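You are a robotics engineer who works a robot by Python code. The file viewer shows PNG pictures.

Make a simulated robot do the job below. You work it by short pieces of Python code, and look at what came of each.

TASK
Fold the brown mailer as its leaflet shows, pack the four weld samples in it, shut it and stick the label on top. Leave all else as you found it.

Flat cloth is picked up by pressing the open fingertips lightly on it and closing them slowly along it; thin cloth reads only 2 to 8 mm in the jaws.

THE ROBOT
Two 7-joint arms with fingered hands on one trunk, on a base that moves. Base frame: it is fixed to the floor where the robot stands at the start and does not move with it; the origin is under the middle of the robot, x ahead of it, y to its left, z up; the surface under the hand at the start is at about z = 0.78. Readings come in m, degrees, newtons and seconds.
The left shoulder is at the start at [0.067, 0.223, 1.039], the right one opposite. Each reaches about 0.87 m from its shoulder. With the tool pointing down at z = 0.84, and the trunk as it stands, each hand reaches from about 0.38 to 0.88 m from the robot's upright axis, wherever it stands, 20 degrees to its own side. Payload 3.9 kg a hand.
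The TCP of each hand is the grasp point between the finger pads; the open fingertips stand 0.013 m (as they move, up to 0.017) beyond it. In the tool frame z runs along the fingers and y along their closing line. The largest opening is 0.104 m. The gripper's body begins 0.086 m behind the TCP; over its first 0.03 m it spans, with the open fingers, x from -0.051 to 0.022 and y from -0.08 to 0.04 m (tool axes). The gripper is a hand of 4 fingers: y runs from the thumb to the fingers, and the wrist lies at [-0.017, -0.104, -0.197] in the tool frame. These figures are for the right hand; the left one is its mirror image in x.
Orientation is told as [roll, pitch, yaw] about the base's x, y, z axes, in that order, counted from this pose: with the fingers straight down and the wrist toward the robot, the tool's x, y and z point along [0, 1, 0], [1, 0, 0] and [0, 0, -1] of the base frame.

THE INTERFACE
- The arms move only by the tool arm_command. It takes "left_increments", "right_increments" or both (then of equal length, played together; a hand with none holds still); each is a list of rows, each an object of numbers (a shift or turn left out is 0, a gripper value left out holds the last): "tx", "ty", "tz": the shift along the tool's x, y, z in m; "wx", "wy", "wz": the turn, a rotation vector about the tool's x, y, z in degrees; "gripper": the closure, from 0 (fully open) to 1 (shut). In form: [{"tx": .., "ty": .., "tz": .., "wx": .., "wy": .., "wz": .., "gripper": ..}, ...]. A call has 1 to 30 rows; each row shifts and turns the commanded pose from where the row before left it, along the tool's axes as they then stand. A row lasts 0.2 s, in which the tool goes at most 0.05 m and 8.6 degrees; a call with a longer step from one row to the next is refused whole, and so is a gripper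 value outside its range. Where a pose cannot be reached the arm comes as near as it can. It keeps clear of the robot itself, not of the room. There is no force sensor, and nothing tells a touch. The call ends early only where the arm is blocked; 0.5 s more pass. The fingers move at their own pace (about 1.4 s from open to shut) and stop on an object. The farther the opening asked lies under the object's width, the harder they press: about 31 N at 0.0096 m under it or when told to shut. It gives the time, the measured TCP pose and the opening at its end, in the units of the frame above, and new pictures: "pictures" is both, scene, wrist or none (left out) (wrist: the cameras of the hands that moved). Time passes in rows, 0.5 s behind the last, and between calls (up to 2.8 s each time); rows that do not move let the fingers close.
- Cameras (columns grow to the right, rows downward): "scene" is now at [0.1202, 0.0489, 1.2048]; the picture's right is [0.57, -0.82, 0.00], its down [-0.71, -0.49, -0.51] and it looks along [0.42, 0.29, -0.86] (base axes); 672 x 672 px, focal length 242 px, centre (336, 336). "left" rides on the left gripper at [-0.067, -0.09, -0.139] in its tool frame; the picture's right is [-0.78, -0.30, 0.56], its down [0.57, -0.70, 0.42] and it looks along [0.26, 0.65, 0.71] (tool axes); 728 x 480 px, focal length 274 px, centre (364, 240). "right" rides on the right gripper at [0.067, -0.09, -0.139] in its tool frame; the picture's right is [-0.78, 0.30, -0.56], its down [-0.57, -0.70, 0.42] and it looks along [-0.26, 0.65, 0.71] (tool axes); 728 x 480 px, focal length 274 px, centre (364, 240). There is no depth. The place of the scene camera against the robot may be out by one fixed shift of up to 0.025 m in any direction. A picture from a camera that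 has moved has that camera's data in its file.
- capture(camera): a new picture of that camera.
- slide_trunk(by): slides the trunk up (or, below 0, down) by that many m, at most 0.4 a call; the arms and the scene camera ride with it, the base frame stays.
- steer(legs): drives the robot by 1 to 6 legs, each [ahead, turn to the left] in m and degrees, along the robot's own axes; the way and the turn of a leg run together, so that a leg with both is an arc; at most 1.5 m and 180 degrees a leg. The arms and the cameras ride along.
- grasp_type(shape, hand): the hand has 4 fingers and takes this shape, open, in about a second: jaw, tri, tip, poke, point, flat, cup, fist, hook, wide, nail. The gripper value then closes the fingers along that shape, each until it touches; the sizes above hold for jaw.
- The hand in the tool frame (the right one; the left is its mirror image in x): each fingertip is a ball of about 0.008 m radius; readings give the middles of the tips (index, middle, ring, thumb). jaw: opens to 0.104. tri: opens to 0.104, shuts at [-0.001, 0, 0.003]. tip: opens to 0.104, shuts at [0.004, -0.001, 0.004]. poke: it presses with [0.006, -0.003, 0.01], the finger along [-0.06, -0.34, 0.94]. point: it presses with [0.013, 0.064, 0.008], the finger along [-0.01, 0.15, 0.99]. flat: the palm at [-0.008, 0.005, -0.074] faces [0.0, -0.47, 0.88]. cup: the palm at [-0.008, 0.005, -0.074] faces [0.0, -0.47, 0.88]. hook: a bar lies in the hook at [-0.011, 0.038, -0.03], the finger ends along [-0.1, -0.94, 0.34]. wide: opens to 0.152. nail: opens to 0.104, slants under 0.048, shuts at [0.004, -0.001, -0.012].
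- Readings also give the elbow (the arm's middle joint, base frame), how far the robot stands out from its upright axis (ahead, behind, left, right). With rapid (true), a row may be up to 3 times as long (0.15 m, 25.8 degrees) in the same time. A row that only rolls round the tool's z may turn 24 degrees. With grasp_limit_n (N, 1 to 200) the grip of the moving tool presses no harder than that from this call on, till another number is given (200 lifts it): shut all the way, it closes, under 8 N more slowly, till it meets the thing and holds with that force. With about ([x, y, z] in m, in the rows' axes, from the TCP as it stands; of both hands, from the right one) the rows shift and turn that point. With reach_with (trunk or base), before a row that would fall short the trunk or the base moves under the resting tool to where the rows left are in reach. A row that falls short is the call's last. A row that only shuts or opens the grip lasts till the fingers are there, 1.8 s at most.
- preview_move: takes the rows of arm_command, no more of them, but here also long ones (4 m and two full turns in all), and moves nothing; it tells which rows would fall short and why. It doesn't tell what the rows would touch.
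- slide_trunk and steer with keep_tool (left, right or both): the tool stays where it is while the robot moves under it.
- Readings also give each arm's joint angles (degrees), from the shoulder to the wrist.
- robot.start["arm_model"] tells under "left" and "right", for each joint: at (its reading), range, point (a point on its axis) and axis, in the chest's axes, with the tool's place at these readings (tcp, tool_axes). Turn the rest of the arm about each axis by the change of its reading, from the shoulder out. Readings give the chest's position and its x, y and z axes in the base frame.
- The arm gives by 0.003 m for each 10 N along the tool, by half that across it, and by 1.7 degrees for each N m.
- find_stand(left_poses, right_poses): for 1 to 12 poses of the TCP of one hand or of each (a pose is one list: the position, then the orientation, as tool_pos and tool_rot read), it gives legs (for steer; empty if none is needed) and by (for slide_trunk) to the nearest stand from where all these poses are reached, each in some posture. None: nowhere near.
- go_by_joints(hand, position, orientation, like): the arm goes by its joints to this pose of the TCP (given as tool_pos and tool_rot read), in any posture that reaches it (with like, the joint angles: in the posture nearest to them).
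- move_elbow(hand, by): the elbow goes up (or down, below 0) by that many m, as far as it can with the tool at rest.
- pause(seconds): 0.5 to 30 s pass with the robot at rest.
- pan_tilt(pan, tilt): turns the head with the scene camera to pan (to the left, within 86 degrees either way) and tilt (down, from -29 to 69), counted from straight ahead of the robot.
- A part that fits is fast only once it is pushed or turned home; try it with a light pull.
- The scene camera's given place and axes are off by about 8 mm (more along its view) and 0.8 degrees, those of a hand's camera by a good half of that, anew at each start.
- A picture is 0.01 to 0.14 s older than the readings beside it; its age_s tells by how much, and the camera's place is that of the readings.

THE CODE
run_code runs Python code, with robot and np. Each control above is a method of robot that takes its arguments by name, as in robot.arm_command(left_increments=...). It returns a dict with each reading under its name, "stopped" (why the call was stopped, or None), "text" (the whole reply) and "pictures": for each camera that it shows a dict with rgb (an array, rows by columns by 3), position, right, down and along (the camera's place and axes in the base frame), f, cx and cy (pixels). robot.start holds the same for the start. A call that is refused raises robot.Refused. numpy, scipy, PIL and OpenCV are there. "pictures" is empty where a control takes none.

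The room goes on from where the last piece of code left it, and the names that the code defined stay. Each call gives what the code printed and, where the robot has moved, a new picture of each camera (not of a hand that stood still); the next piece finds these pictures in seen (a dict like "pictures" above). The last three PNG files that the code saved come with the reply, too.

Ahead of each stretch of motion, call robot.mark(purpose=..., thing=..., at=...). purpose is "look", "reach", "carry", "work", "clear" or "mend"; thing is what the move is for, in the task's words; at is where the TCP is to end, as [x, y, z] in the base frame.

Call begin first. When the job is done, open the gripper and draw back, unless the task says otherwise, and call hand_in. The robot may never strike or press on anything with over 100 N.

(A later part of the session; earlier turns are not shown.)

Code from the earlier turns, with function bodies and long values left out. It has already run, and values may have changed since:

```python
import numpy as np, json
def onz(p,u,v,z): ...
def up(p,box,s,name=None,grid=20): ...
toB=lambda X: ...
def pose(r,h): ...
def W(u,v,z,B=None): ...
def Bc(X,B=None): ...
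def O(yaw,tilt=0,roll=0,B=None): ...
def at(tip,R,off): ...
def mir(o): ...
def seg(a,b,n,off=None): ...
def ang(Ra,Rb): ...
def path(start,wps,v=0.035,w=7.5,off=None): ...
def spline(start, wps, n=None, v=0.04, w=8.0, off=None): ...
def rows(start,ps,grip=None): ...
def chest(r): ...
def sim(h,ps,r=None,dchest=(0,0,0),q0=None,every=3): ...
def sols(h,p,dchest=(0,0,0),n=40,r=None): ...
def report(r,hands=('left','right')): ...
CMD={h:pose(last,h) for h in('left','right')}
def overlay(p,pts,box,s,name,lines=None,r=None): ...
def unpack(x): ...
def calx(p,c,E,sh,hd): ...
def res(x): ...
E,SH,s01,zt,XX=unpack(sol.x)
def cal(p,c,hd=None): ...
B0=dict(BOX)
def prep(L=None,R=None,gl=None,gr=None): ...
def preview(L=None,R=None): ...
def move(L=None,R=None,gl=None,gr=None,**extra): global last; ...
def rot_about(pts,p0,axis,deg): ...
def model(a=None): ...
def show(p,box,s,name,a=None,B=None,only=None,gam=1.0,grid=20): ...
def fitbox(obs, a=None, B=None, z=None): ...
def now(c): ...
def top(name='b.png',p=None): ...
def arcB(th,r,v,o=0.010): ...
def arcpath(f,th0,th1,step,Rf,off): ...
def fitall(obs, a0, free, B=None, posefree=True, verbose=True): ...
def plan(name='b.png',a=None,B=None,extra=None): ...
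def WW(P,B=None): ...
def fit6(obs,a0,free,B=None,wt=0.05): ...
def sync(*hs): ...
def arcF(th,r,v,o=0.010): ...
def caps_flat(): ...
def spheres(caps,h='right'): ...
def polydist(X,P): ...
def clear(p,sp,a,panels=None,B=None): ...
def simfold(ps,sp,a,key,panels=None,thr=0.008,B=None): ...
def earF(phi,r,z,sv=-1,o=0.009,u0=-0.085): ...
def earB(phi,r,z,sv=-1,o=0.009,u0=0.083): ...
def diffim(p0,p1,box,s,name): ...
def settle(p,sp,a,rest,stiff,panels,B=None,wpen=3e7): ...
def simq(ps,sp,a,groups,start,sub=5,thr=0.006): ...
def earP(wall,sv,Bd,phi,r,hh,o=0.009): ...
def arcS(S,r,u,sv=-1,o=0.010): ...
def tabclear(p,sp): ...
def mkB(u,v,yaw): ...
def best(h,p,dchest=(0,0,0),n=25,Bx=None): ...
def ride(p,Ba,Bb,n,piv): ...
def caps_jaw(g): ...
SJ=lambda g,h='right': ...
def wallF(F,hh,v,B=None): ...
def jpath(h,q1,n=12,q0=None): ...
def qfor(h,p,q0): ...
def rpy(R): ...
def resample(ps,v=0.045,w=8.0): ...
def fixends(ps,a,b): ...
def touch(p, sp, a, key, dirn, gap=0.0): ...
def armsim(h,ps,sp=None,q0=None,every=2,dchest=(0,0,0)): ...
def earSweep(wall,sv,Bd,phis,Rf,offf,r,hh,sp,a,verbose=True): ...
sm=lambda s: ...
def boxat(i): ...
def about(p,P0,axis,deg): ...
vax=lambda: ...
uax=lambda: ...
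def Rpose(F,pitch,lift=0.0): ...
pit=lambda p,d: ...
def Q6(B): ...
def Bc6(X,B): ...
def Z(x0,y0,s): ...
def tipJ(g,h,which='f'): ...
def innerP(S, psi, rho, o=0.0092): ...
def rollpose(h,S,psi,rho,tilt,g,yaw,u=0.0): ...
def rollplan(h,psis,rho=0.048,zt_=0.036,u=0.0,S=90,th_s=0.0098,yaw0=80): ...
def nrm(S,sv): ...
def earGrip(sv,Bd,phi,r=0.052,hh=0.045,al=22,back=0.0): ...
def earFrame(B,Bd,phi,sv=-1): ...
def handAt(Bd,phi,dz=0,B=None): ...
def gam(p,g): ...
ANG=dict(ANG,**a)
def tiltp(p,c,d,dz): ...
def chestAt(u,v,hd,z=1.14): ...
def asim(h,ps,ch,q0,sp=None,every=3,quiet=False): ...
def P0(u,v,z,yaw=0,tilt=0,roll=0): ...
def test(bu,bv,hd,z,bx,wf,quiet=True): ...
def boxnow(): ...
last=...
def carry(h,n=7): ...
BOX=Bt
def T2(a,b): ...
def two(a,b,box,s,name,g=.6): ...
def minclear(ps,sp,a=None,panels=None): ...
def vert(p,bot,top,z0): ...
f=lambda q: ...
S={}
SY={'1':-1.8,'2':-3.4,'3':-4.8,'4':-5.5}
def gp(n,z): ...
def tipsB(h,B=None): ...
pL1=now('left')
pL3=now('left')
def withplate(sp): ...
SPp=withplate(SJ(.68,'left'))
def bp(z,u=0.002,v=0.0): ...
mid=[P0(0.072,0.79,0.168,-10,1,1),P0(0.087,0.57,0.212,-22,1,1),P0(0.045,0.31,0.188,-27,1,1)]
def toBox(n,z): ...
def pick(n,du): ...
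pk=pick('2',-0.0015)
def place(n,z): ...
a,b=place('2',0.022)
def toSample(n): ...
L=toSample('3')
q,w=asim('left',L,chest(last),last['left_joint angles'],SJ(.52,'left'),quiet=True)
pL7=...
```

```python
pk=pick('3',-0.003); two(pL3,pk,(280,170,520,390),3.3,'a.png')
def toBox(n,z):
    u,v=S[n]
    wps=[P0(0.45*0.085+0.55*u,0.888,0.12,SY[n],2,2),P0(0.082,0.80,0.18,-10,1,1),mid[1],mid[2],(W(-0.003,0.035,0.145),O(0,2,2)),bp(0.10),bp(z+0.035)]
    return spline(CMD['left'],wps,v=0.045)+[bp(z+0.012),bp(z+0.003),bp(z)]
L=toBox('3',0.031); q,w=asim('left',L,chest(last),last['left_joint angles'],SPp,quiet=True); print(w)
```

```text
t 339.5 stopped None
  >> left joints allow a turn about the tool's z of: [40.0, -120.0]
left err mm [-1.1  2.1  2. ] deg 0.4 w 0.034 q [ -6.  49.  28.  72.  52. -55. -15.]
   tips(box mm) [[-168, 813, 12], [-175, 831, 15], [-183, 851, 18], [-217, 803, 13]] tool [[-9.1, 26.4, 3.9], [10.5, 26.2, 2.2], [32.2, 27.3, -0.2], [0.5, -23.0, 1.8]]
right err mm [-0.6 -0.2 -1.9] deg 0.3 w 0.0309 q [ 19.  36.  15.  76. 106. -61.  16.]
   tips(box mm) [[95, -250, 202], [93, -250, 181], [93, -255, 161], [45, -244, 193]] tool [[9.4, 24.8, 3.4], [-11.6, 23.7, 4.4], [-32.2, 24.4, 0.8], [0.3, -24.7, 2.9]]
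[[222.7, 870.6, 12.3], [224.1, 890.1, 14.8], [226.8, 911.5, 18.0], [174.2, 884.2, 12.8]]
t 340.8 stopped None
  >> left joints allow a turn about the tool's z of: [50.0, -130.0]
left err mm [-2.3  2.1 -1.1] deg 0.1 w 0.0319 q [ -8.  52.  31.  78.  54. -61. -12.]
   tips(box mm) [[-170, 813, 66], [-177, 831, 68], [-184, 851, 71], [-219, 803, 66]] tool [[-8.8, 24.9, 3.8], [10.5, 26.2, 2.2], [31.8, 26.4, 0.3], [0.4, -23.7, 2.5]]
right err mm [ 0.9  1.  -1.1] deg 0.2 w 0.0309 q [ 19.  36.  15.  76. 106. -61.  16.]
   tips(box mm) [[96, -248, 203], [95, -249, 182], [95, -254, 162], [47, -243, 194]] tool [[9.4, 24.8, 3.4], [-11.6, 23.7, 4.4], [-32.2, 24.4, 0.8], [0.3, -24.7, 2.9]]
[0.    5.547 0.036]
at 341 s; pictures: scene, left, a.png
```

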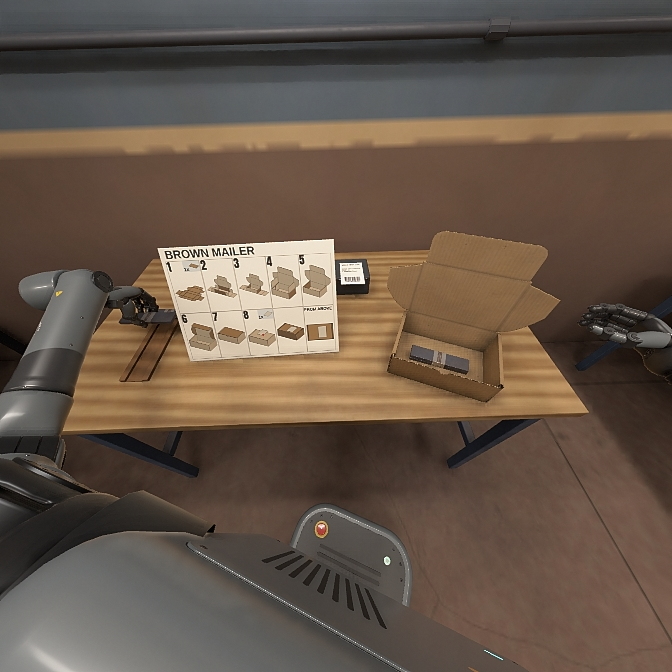

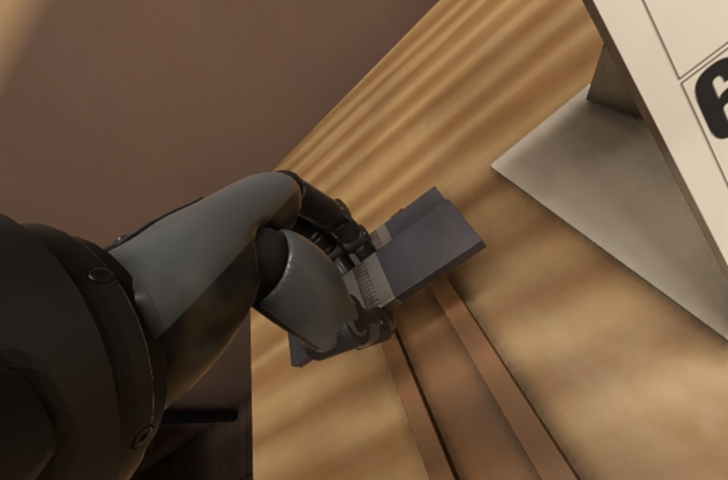

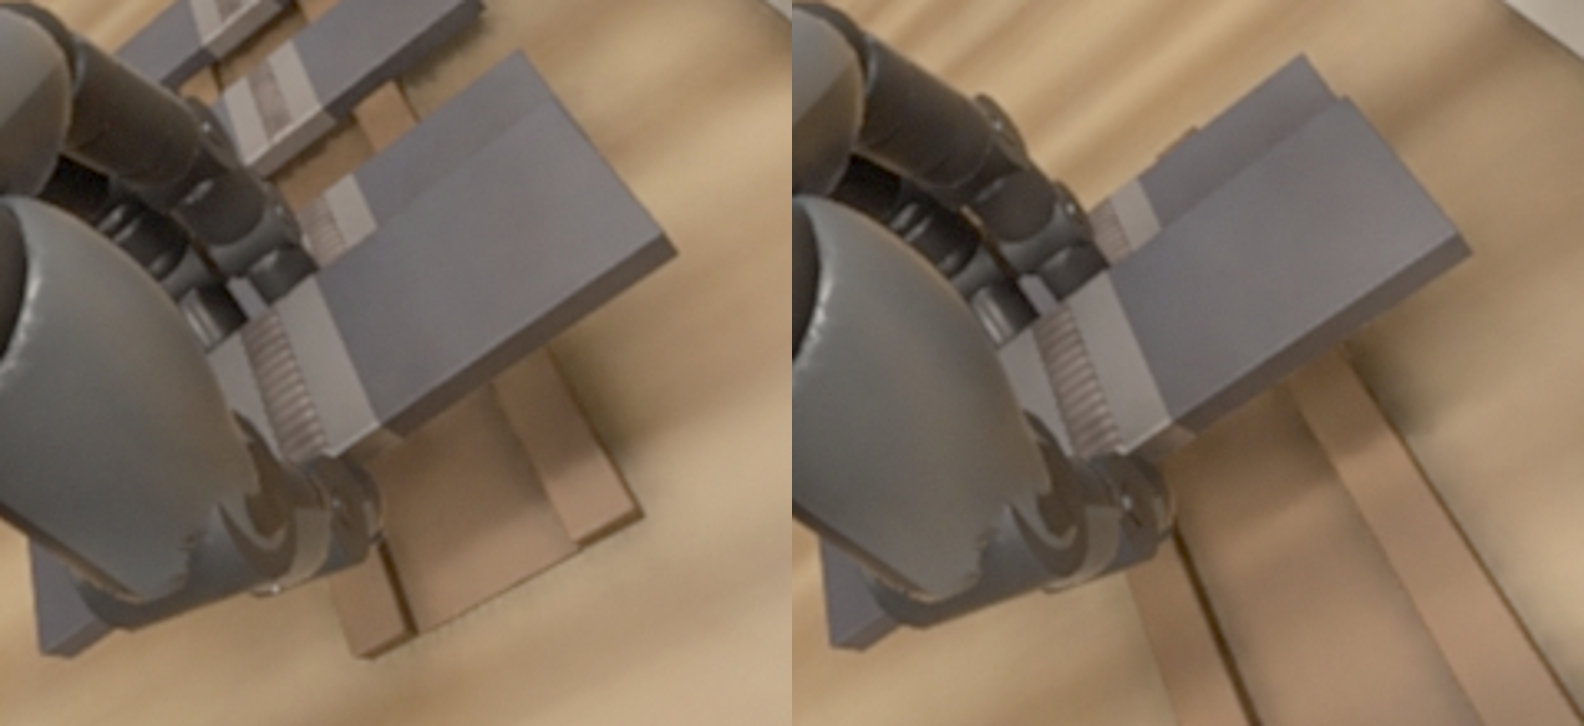

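```python
up(gam(pL7,.6),(340,140,500,330),6,'b.png',grid=10)
a,b=place('3',0.0315); two(a,b,(280,170,520,390),3.3,'a.png')
```

```text
t 346.4 stopped None
  >> left joints allow a turn about the tool's z of: [120.0, -60.0]
left err mm [-1.3 -0.8 -0.4] deg 0.2 w 0.0318 q [ 48.  14. -65.  83.  10. -78.  73.]
   tips(box mm) [[26, -9, 28], [27, 10, 30], [27, 31, 33], [-22, -1, 27]] tool [[-8.8, 24.9, 3.8], [10.5, 26.2, 2.2], [31.8, 26.4, 0.3], [-0.2, -22.7, 2.8]]
right err mm [ 0.3  0.5 -2.2] deg 0.3 w 0.0309 q [ 19.  36.  15.  76. 106. -60.  16.]
   tips(box mm) [[95, -249, 202], [94, -249, 181], [94, -255, 161], [46, -243, 193]] tool [[9.4, 24.8, 3.4], [-11.6, 23.7, 4.4], [-32.2, 24.4, 0.8], [0.3, -24.7, 2.9]]
t 348.5 stopped None
  >> left joints allow a turn about the tool's z of: [130.0, -60.0]
left err mm [-0.1 -0.  -1. ] deg 0.2 w 0.0503 q [ 49.  14. -62.  86.  12. -82.  71.]
   tips(box mm) [[35, -10, 63], [35, 11, 63], [34, 32, 67], [-32, 0, 62]] tool [[-10.6, 32.6, 3.3], [11.0, 33.4, 3.7], [31.6, 32.6, 0.4], [-0.3, -33.9, 2.3]]
right err mm [-0.1  0.4 -2. ] deg 0.3 w 0.0309 q [ 19.  36.  15.  76. 106. -60.  16.]
   tips(box mm) [[95, -249, 202], [94, -250, 181], [94, -255, 161], [46, -243, 193]] tool [[9.4, 24.8, 3.4], [-11.6, 23.7, 4.4], [-32.2, 24.4, 0.8], [0.3, -24.7, 2.9]]
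at 348 s; pictures: scene, left, b.png, a.png
```

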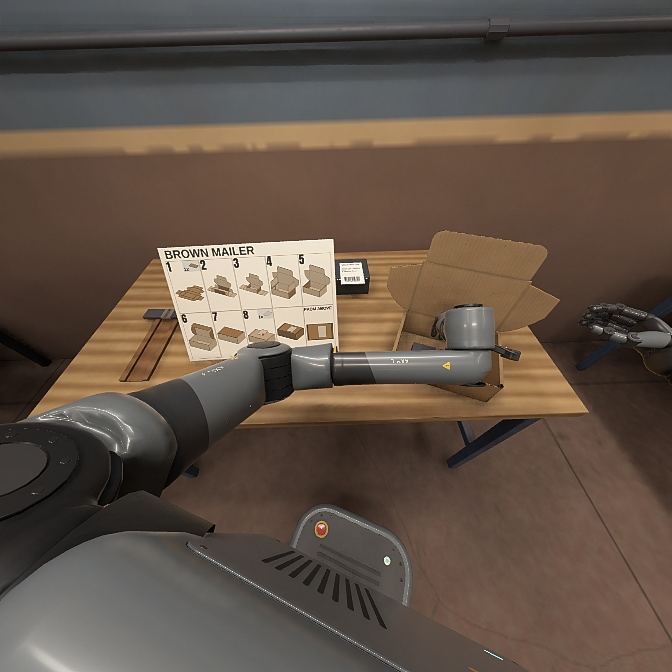

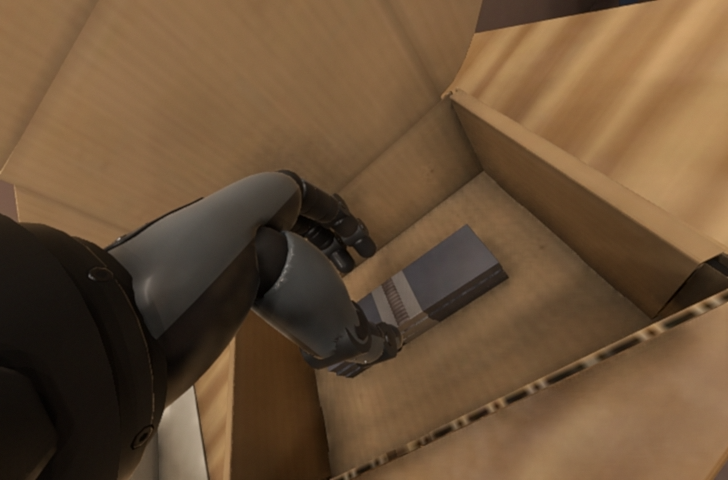

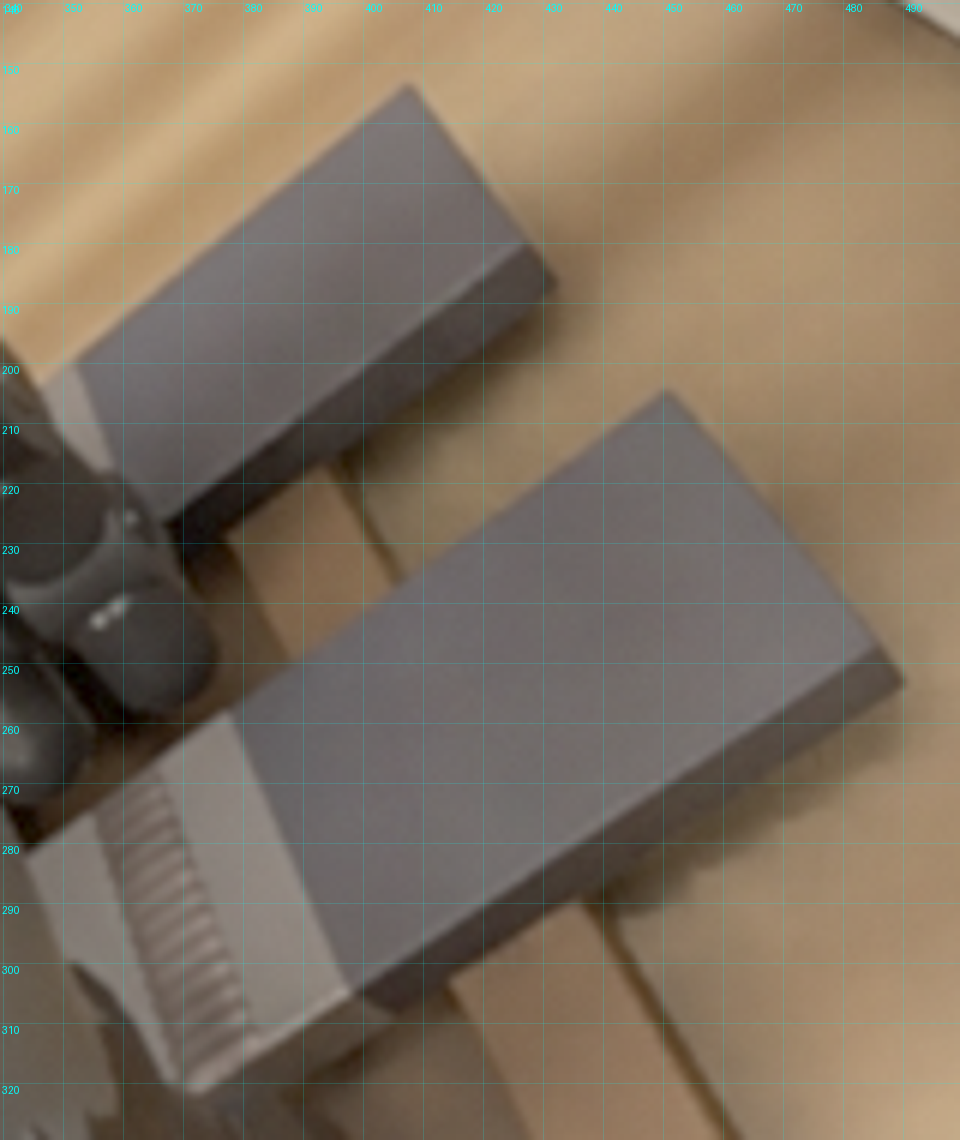

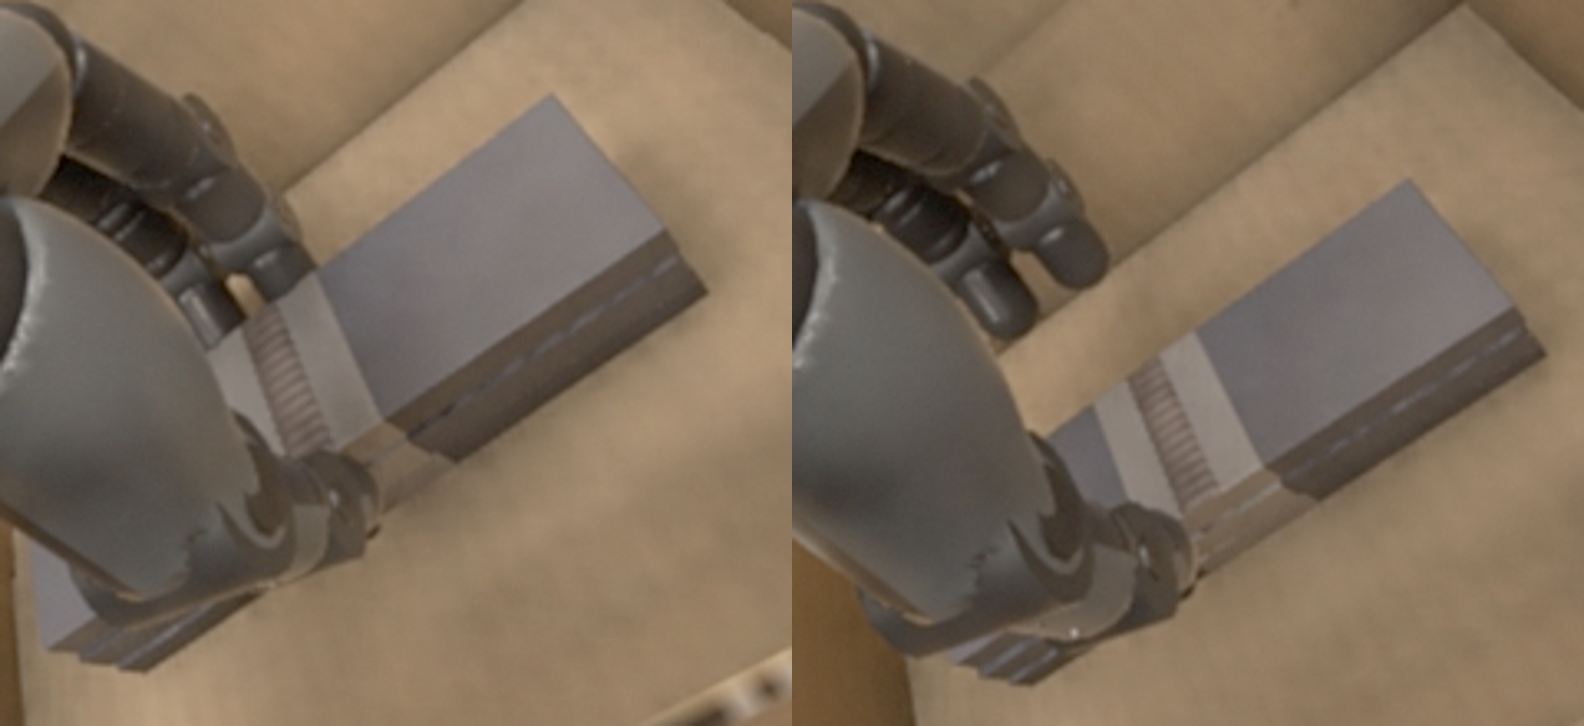

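```python
f=lambda q:Bc(onz(pL7,*q,zt+0.015),B0)[:2]
for n,fr,nr,m in [('3',(450.5,204.3),(485.5,246.7),(398,305)),('4',(407.7,153.3),(427.3,180),(367,226.5))]:
    a,b,m=f(fr),f(nr),f(m); e=(m-b)/np.linalg.norm(m-b); print(n,'w',round(np.linalg.norm(a-b),4),'yaw',round(np.degrees(np.arctan2(-e[0],e[1])),1),'centre',np.round((a+b)/2+0.075*e,4),'S',S[n]); cc=(a+b)/2+0.075*e
S['4']=np.array([cc[0]-0.001,cc[1]]); 
L=toSample('4'); q,w=asim('left',L,chest(last),last['left_joint angles'],SJ(.52,'left'),quiet=True); print(w,np.round(q))
if w[0]<0.002 and w[2]>0.02 and abs(cc[0]-0.268)<0.006:
    robot.mark(purpose="reach",thing="weld sample 4",at=[float(x) for x in L[-1][0]])
    move(L,None,gl=.52); print(tipsB('left',B0))
    pL8=now('left'); two(pL1,pL8,(280,170,520,390),3.3,'a.png')
```

```text
3 w 0.038 yaw -4.6 centre [0.1981 0.8798] S [0.19701732 0.87988695]
4 w 0.0384 yaw -6.5 centre [0.2691 0.8751] S [0.27015518 0.87536944]
[0.    5.741 0.032] [ 16.  53.  20.  47.  54. -52. -25.]
t 353.9 stopped None
  >> left joints allow a turn about the tool's z of: [10.0, -90.0]
left err mm [-0.2  1.  -1.3] deg 0.2 w 0.0504 q [ 15.  56.  15.  47.  58. -51. -23.]
   tips(box mm) [[-95, 840, 12], [-102, 861, 12], [-110, 880, 16], [-161, 826, 11]] tool [[-10.6, 32.6, 3.3], [11.0, 33.4, 3.7], [31.6, 32.6, 0.4], [-0.3, -33.9, 2.3]]
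right err mm [ 0.2  0.6 -2.2] deg 0.3 w 0.0309 q [ 19.  36.  15.  76. 106. -60.  16.]
   tips(box mm) [[95, -249, 202], [94, -249, 181], [94, -255, 161], [46, -243, 193]] tool [[9.4, 24.8, 3.4], [-11.6, 23.7, 4.4], [-32.2, 24.4, 0.8], [0.3, -24.7, 2.9]]
[[299.9, 861.9, 11.6], [302.8, 883.3, 12.0], [303.9, 903.8, 15.9], [234.7, 878.8, 10.8]]
at 354 s; pictures: scene, left, a.png
```

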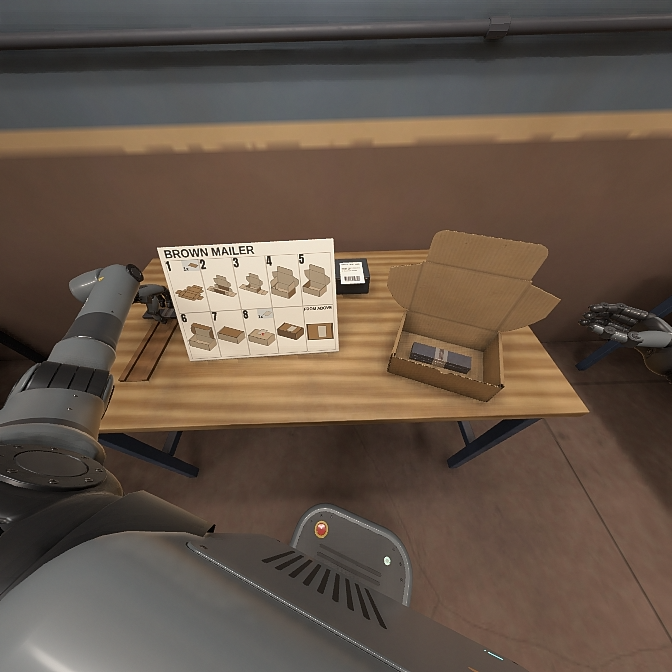

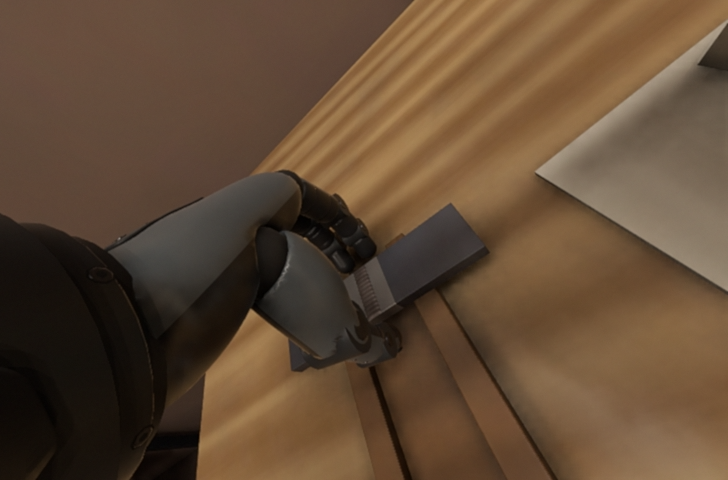

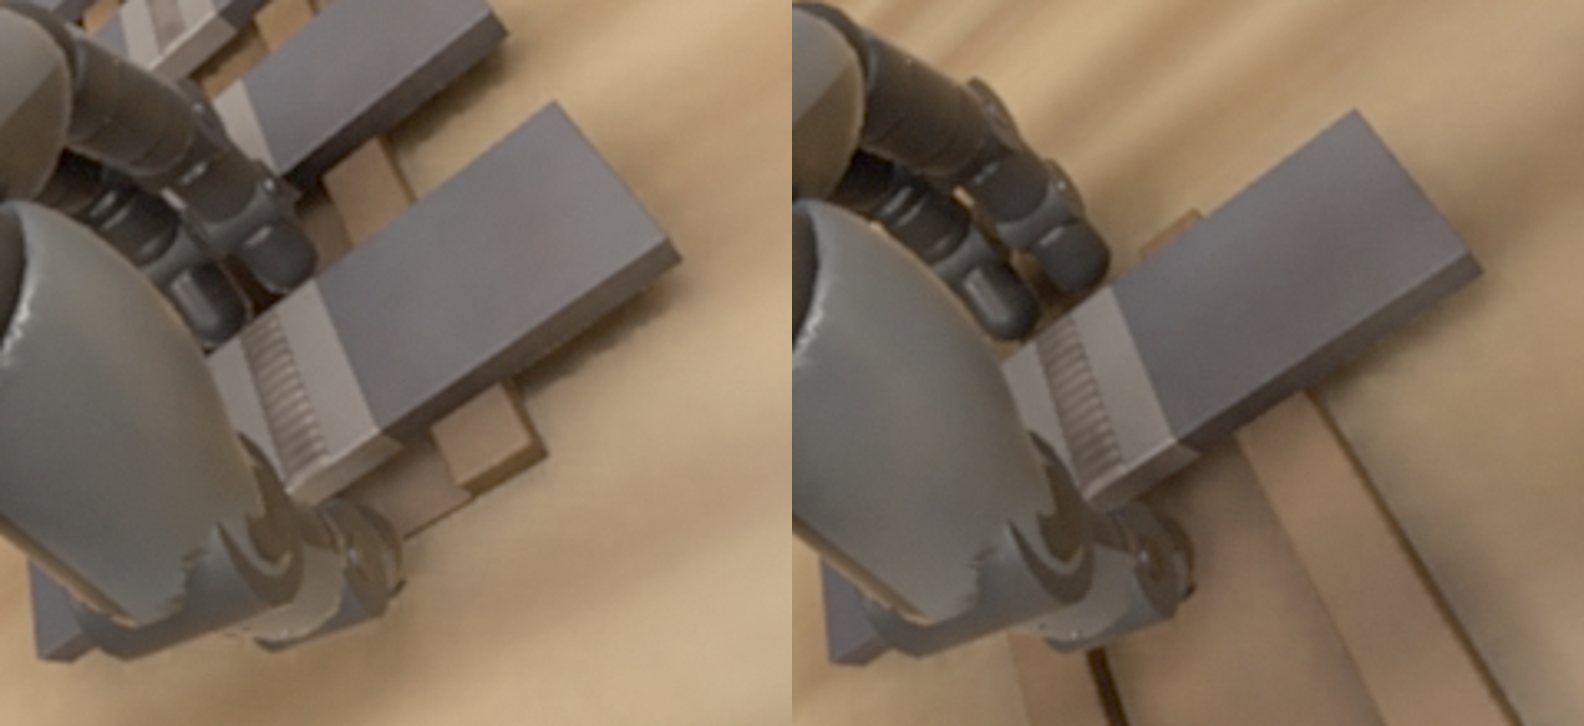

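```python
pk=pick('4',-0.0015); two(pL3,pk,(280,170,520,390),3.3,'a.png')
L=toBox('4',0.041); q,w=asim('left',L,chest(last),last['left_joint angles'],SPp,quiet=True); print(w)
```

```text
t 354.9 stopped None
  >> left joints allow a turn about the tool's z of: [10.0, -90.0]
left err mm [-0.9  0.4  2.4] deg 0.3 w 0.0353 q [ 14.  56.  16.  48.  58. -51. -23.]
   tips(box mm) [[-104, 838, 14], [-111, 857, 14], [-117, 877, 18], [-152, 829, 13]] tool [[-9.0, 26.0, 2.3], [11.4, 26.7, 3.5], [32.0, 27.6, -0.3], [-0.3, -22.8, 2.3]]
right err mm [ 0.3  0.2 -2.2] deg 0.3 w 0.0309 q [ 19.  36.  15.  76. 106. -60.  16.]
   tips(box mm) [[95, -249, 202], [94, -250, 181], [94, -255, 161], [46, -244, 193]] tool [[9.4, 24.8, 3.4], [-11.6, 23.7, 4.4], [-32.2, 24.4, 0.8], [0.3, -24.7, 2.9]]
[[291.1, 863.9, 14.3], [293.8, 884.2, 13.9], [296.6, 904.5, 18.4], [243.4, 877.4, 12.7]]
t 356.2 stopped None
  >> left joints allow a turn about the tool's z of: [20.0, -100.0]
left err mm [-0.9  1.6 -1.1] deg 0.1 w 0.0335 q [ 10.  59.  19.  57.  57. -57. -17.]
   tips(box mm) [[-105, 839, 66], [-111, 859, 67], [-117, 878, 71], [-152, 830, 66]] tool [[-9.0, 24.8, 3.3], [11.4, 26.7, 3.5], [32.0, 27.6, -0.3], [-0.3, -22.8, 2.3]]
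right err mm [ 0.3  0.2 -1.9] deg 0.2 w 0.0309 q [ 19.  36.  15.  76. 106. -60.  16.]
   tips(box mm) [[95, -249, 202], [94, -250, 181], [94, -255, 161], [46, -244, 193]] tool [[9.4, 24.8, 3.4], [-11.6, 23.7, 4.4], [-32.2, 24.4, 0.8], [0.3, -24.7, 2.9]]
[0.    5.693 0.029]
at 356 s; pictures: scene, left, a.png
```

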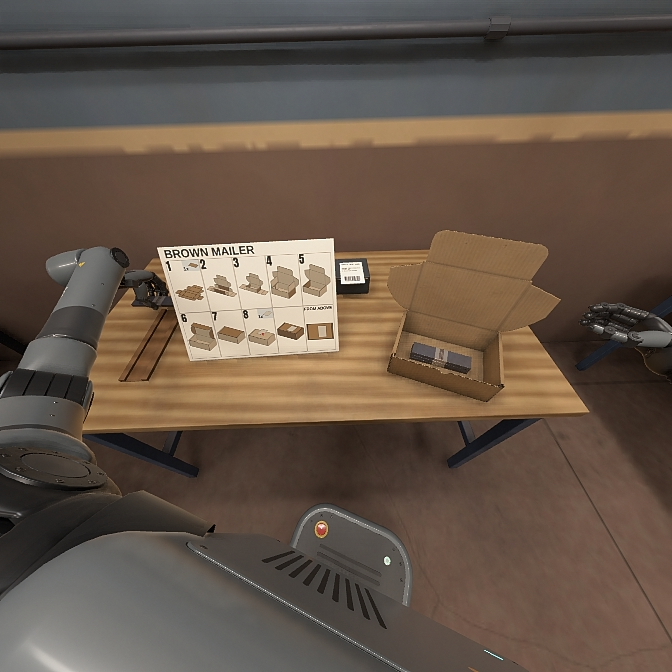

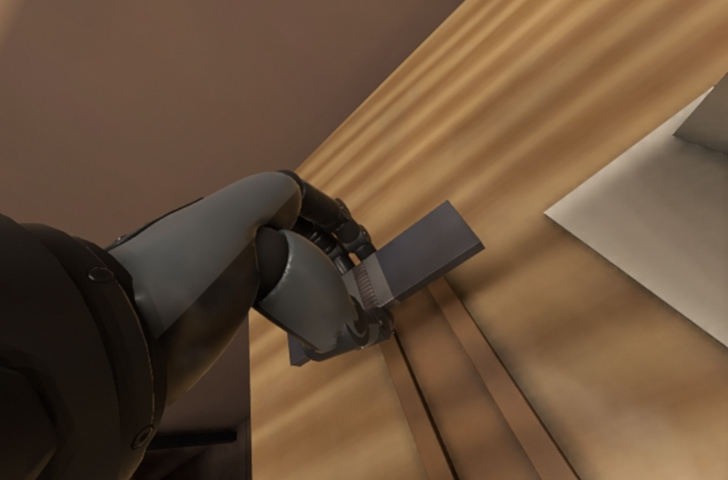

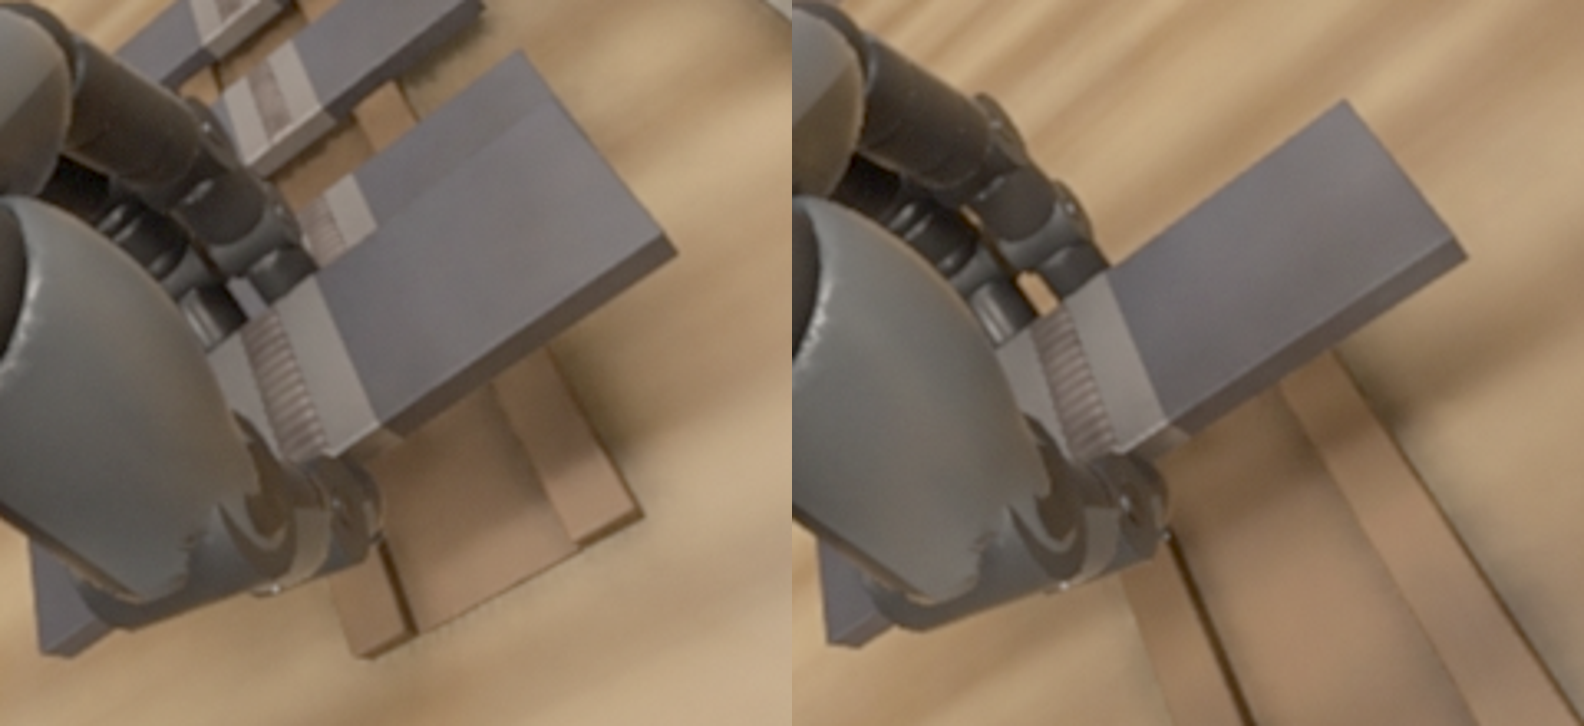

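```python
pS5=now('scene'); pR5=now('right')
a,b=place('4',0.041); two(a,b,(280,170,520,390),3.3,'a.png'); pL9=b
show(pR5,(100,230,460,480),3.5,'b.png',ANG,BOX,gam=.7)
show(pL9,(100,0,728,480),2,'c.png',ANG,BOX,gam=.7,grid=40)
```

```text
t 361.9 stopped None
  >> left joints allow a turn about the tool's z of: [120.0, -60.0]
left err mm [-3.4 -1.5 -1.1] deg 0.2 w 0.0319 q [ 49.  14. -66.  84.  12. -79.  74.]
   tips(box mm) [[24, -10, 37], [25, 10, 39], [25, 31, 41], [-24, -2, 37]] tool [[-9.0, 24.8, 3.3], [11.1, 26.6, 2.4], [32.4, 26.0, 0.7], [-0.3, -22.8, 2.3]]
right err mm [-0.7 -0.2 -1.5] deg 0.3 w 0.0309 q [ 19.  36.  15.  76. 106. -60.  16.]
   tips(box mm) [[94, -250, 203], [93, -250, 182], [93, -255, 161], [45, -244, 194]] tool [[9.4, 24.8, 3.4], [-11.6, 23.7, 4.4], [-32.2, 24.4, 0.8], [0.3, -24.7, 2.9]]
t 364.0 stopped None
  >> left joints allow a turn about the tool's z of: [130.0, -70.0]
left err mm [-2.9  0.2 -1.1] deg 0.3 w 0.0494 q [ 51.  16. -64.  88.  15. -83.  73.]
   tips(box mm) [[32, -9, 71], [32, 11, 73], [31, 32, 76], [-35, 1, 71]] tool [[-9.7, 33.2, 4.3], [11.1, 32.4, 3.7], [31.3, 31.8, 0.8], [0.3, -33.8, 2.8]]
right err mm [-0.8 -0.2 -1.4] deg 0.3 w 0.0309 q [ 19.  36.  15.  76. 106. -60.  16.]
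   tips(box mm) [[94, -250, 203], [93, -250, 182], [93, -255, 161], [45, -244, 194]] tool [[9.4, 24.8, 3.4], [-11.6, 23.7, 4.4], [-32.2, 24.4, 0.8], [0.3, -24.7, 2.9]]
at 364 s; pictures: scene, left, a.png, b.png, c.png
```

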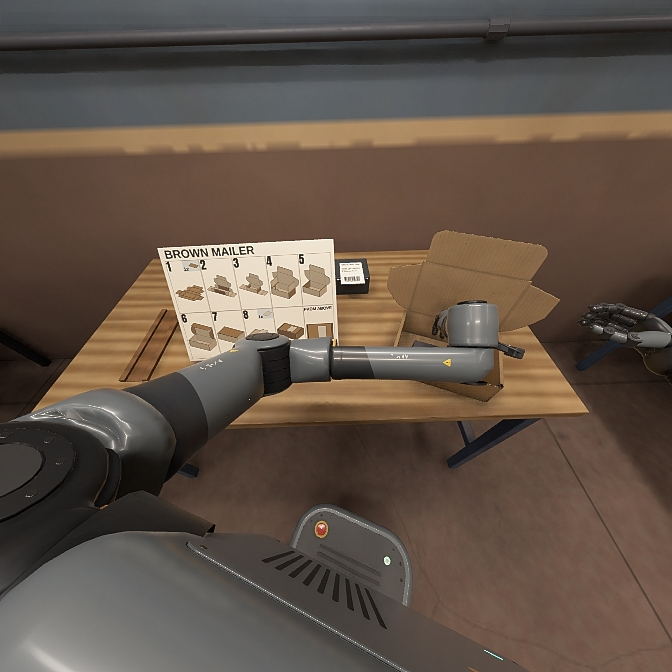

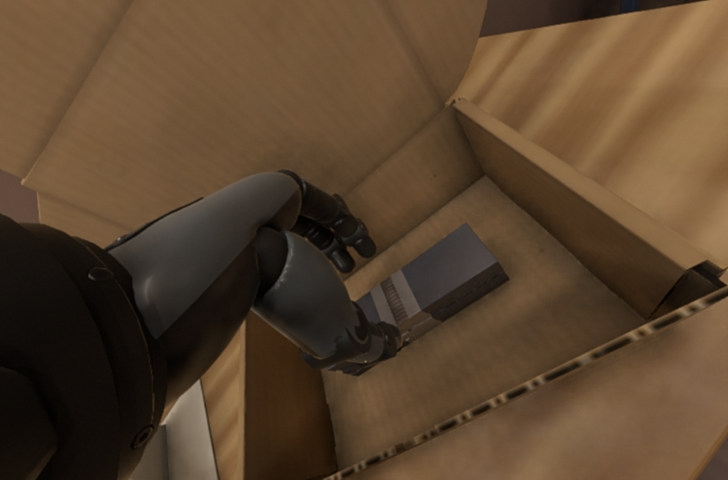

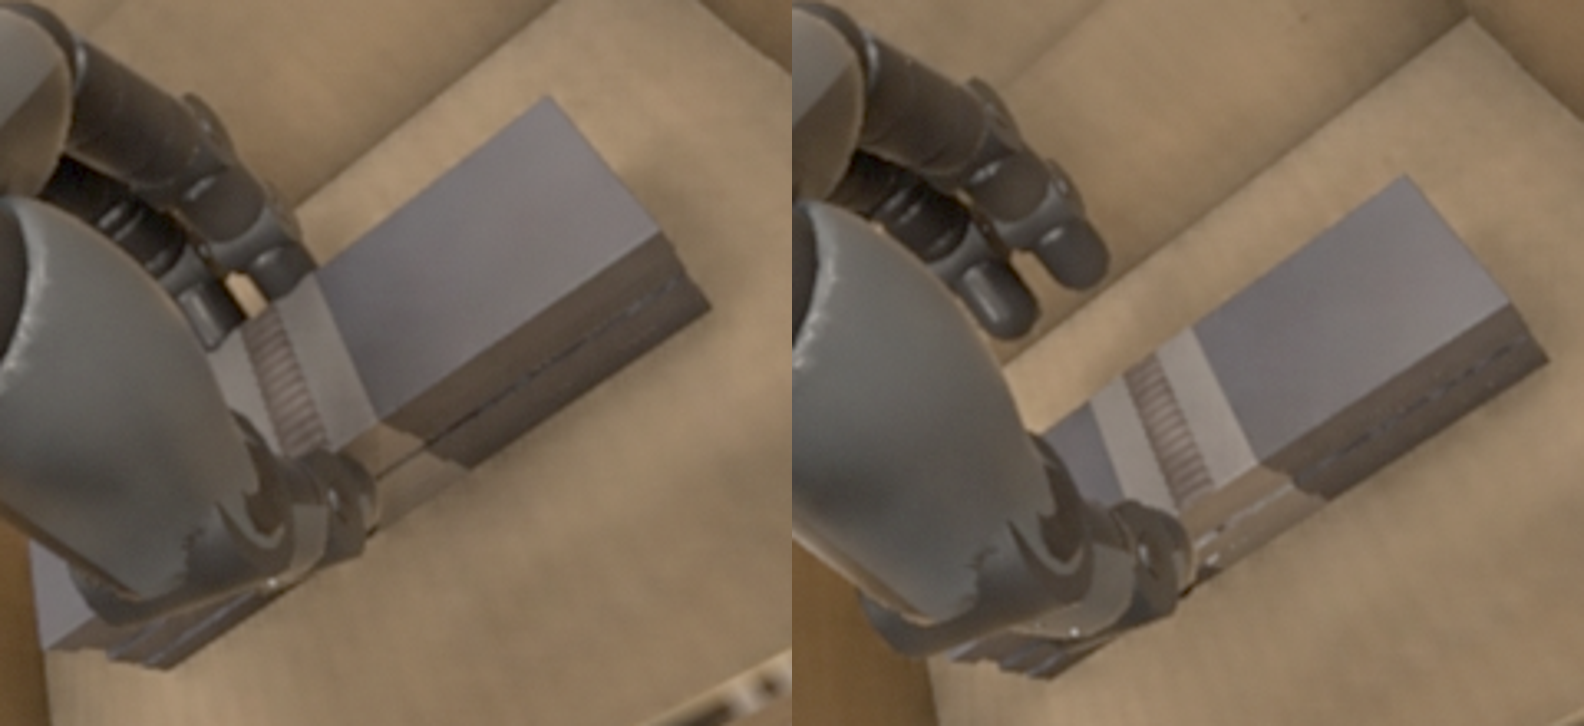

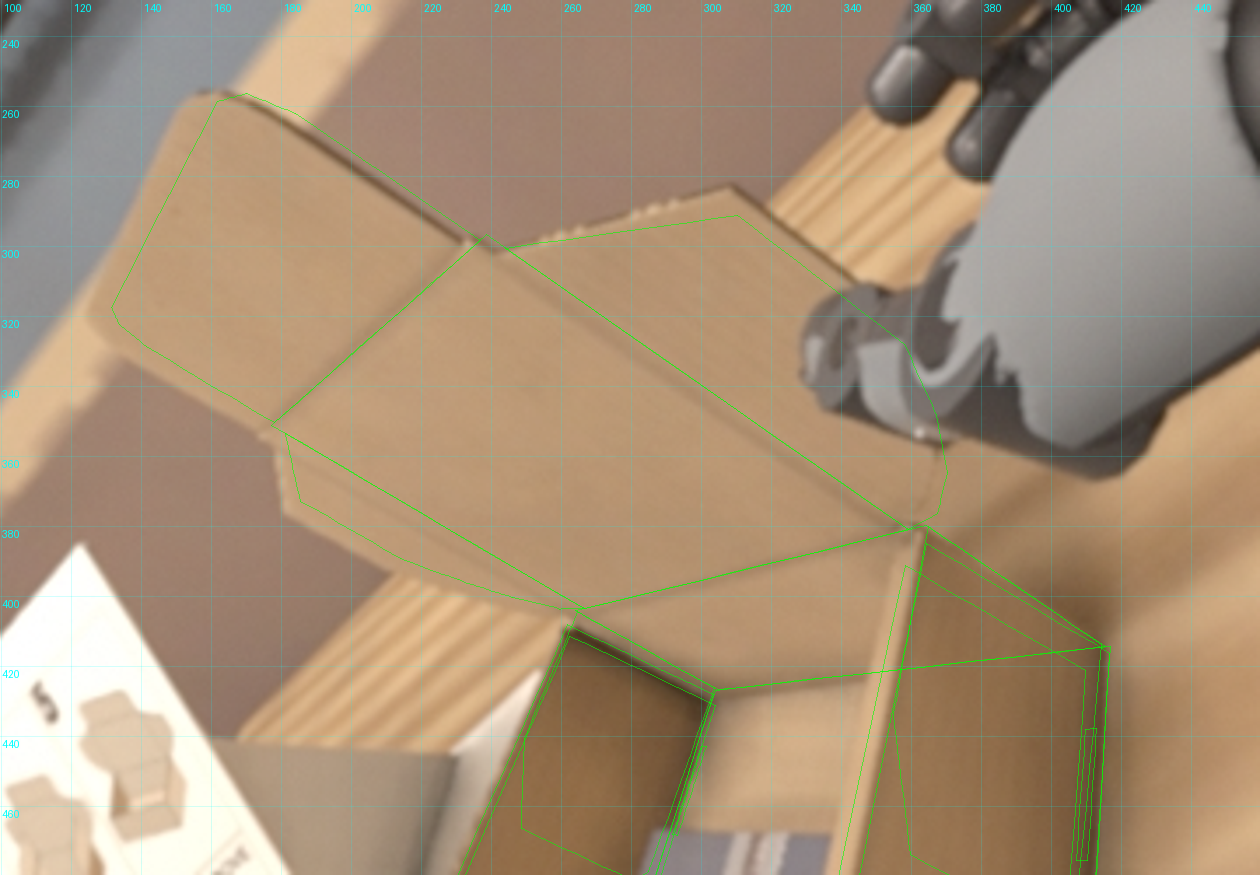

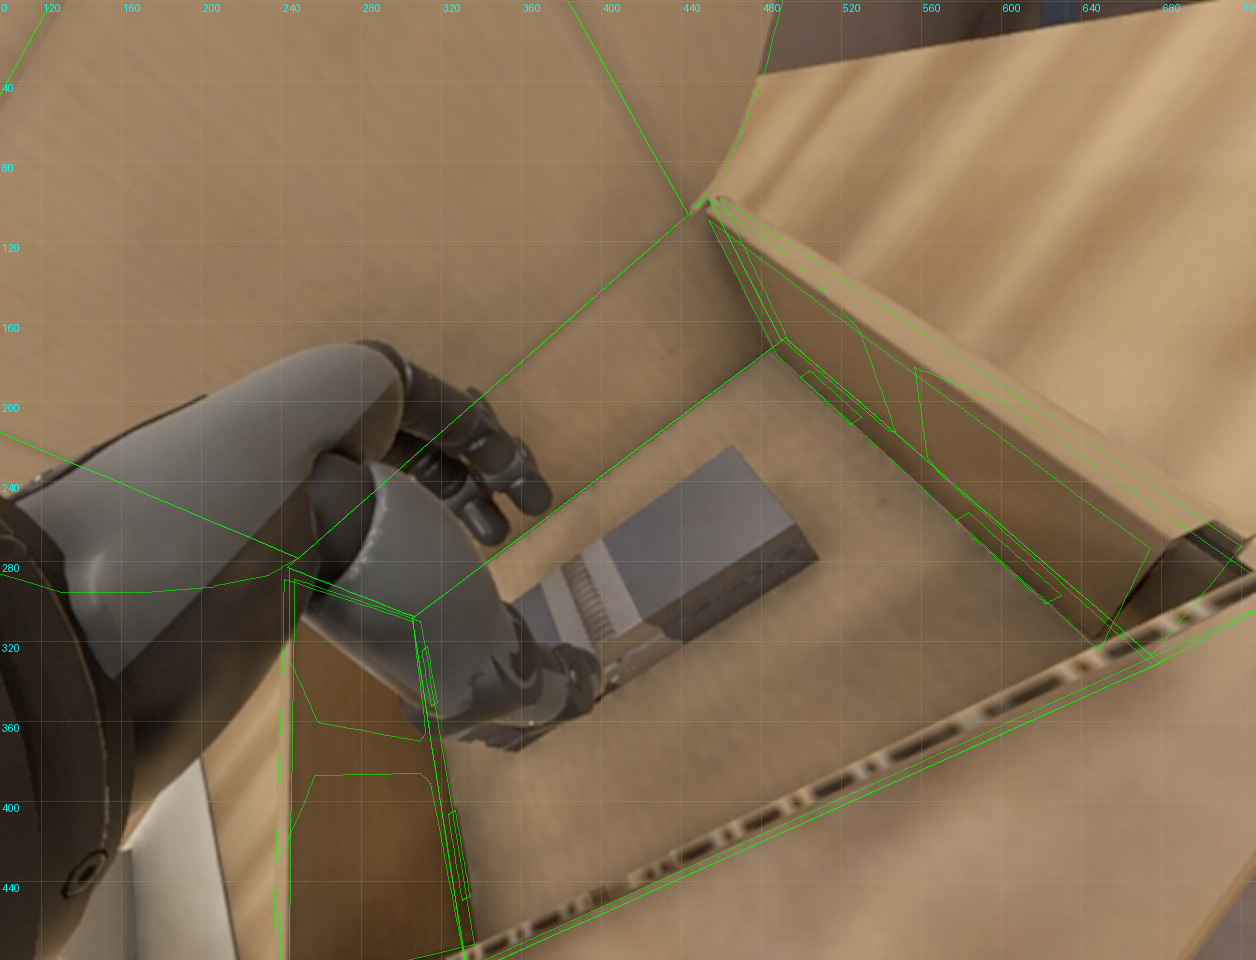

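```python
obs=[(pR5,(309,282.5),'dR',5),(pR5,(235,299),'lid',1),(pR5,(174.5,353.5),'lid',2),(pR5,(180.5,376),'dL',5),(pR5,(415,413),'base',1),(pR5,(361,379.5),'B',1),(pR5,(263,406),'B',2),
 (pS5,(559.5,300),'dR',5),(pS5,(389,267.5),'dL',5),(pS5,(530.5,281.5),'lid',1),(pS5,(424,261),'lid',2),(pS5,(386.5,372.3),'base',3),(pS5,(484.5,402),'base',0),(pS5,(391.5,356),'F',2),(pS5,(501,386.5),'F',1),
 (pL9,(22,181),'lid',2),(pL9,(453,99),'B',1)]
Bf,af=fitall(obs,ANG,['B','lid','dR','dL','F'])
show(pS5,(350,200,600,430),5,'a.png',af,Bf,gam=.7)
show(pR5,(100,230,460,480),3.5,'b.png',af,Bf,gam=.7)
up(gam(pS5,.7),(325,245,385,305),16,'c.png',grid=5)
```

```text
box in B0 [0.0043 0.0697 0.    ] -27.05 {'B': np.float64(88.9), 'lid': np.float64(-2.2), 'dR': np.float64(-6.6), 'dL': np.float64(4.7), 'F': np.float64(87.5)} res [ 4.3  2.3  2.5 -1.1  2.  -1.7  1.5  0.9  1.6  0.1  2.8  0.9  0.8 -1.5
 -1.2 -0.3 -0.6  0.4  0.2 -0.6 -1.8 -1.1 -1.3 -1.1 -0.5  0.3 -1.  -1.3
 -0.6  0.8 -2.5  3.1  0.8 -0.3]
at 364 s; pictures: a.png, b.png, c.png
```

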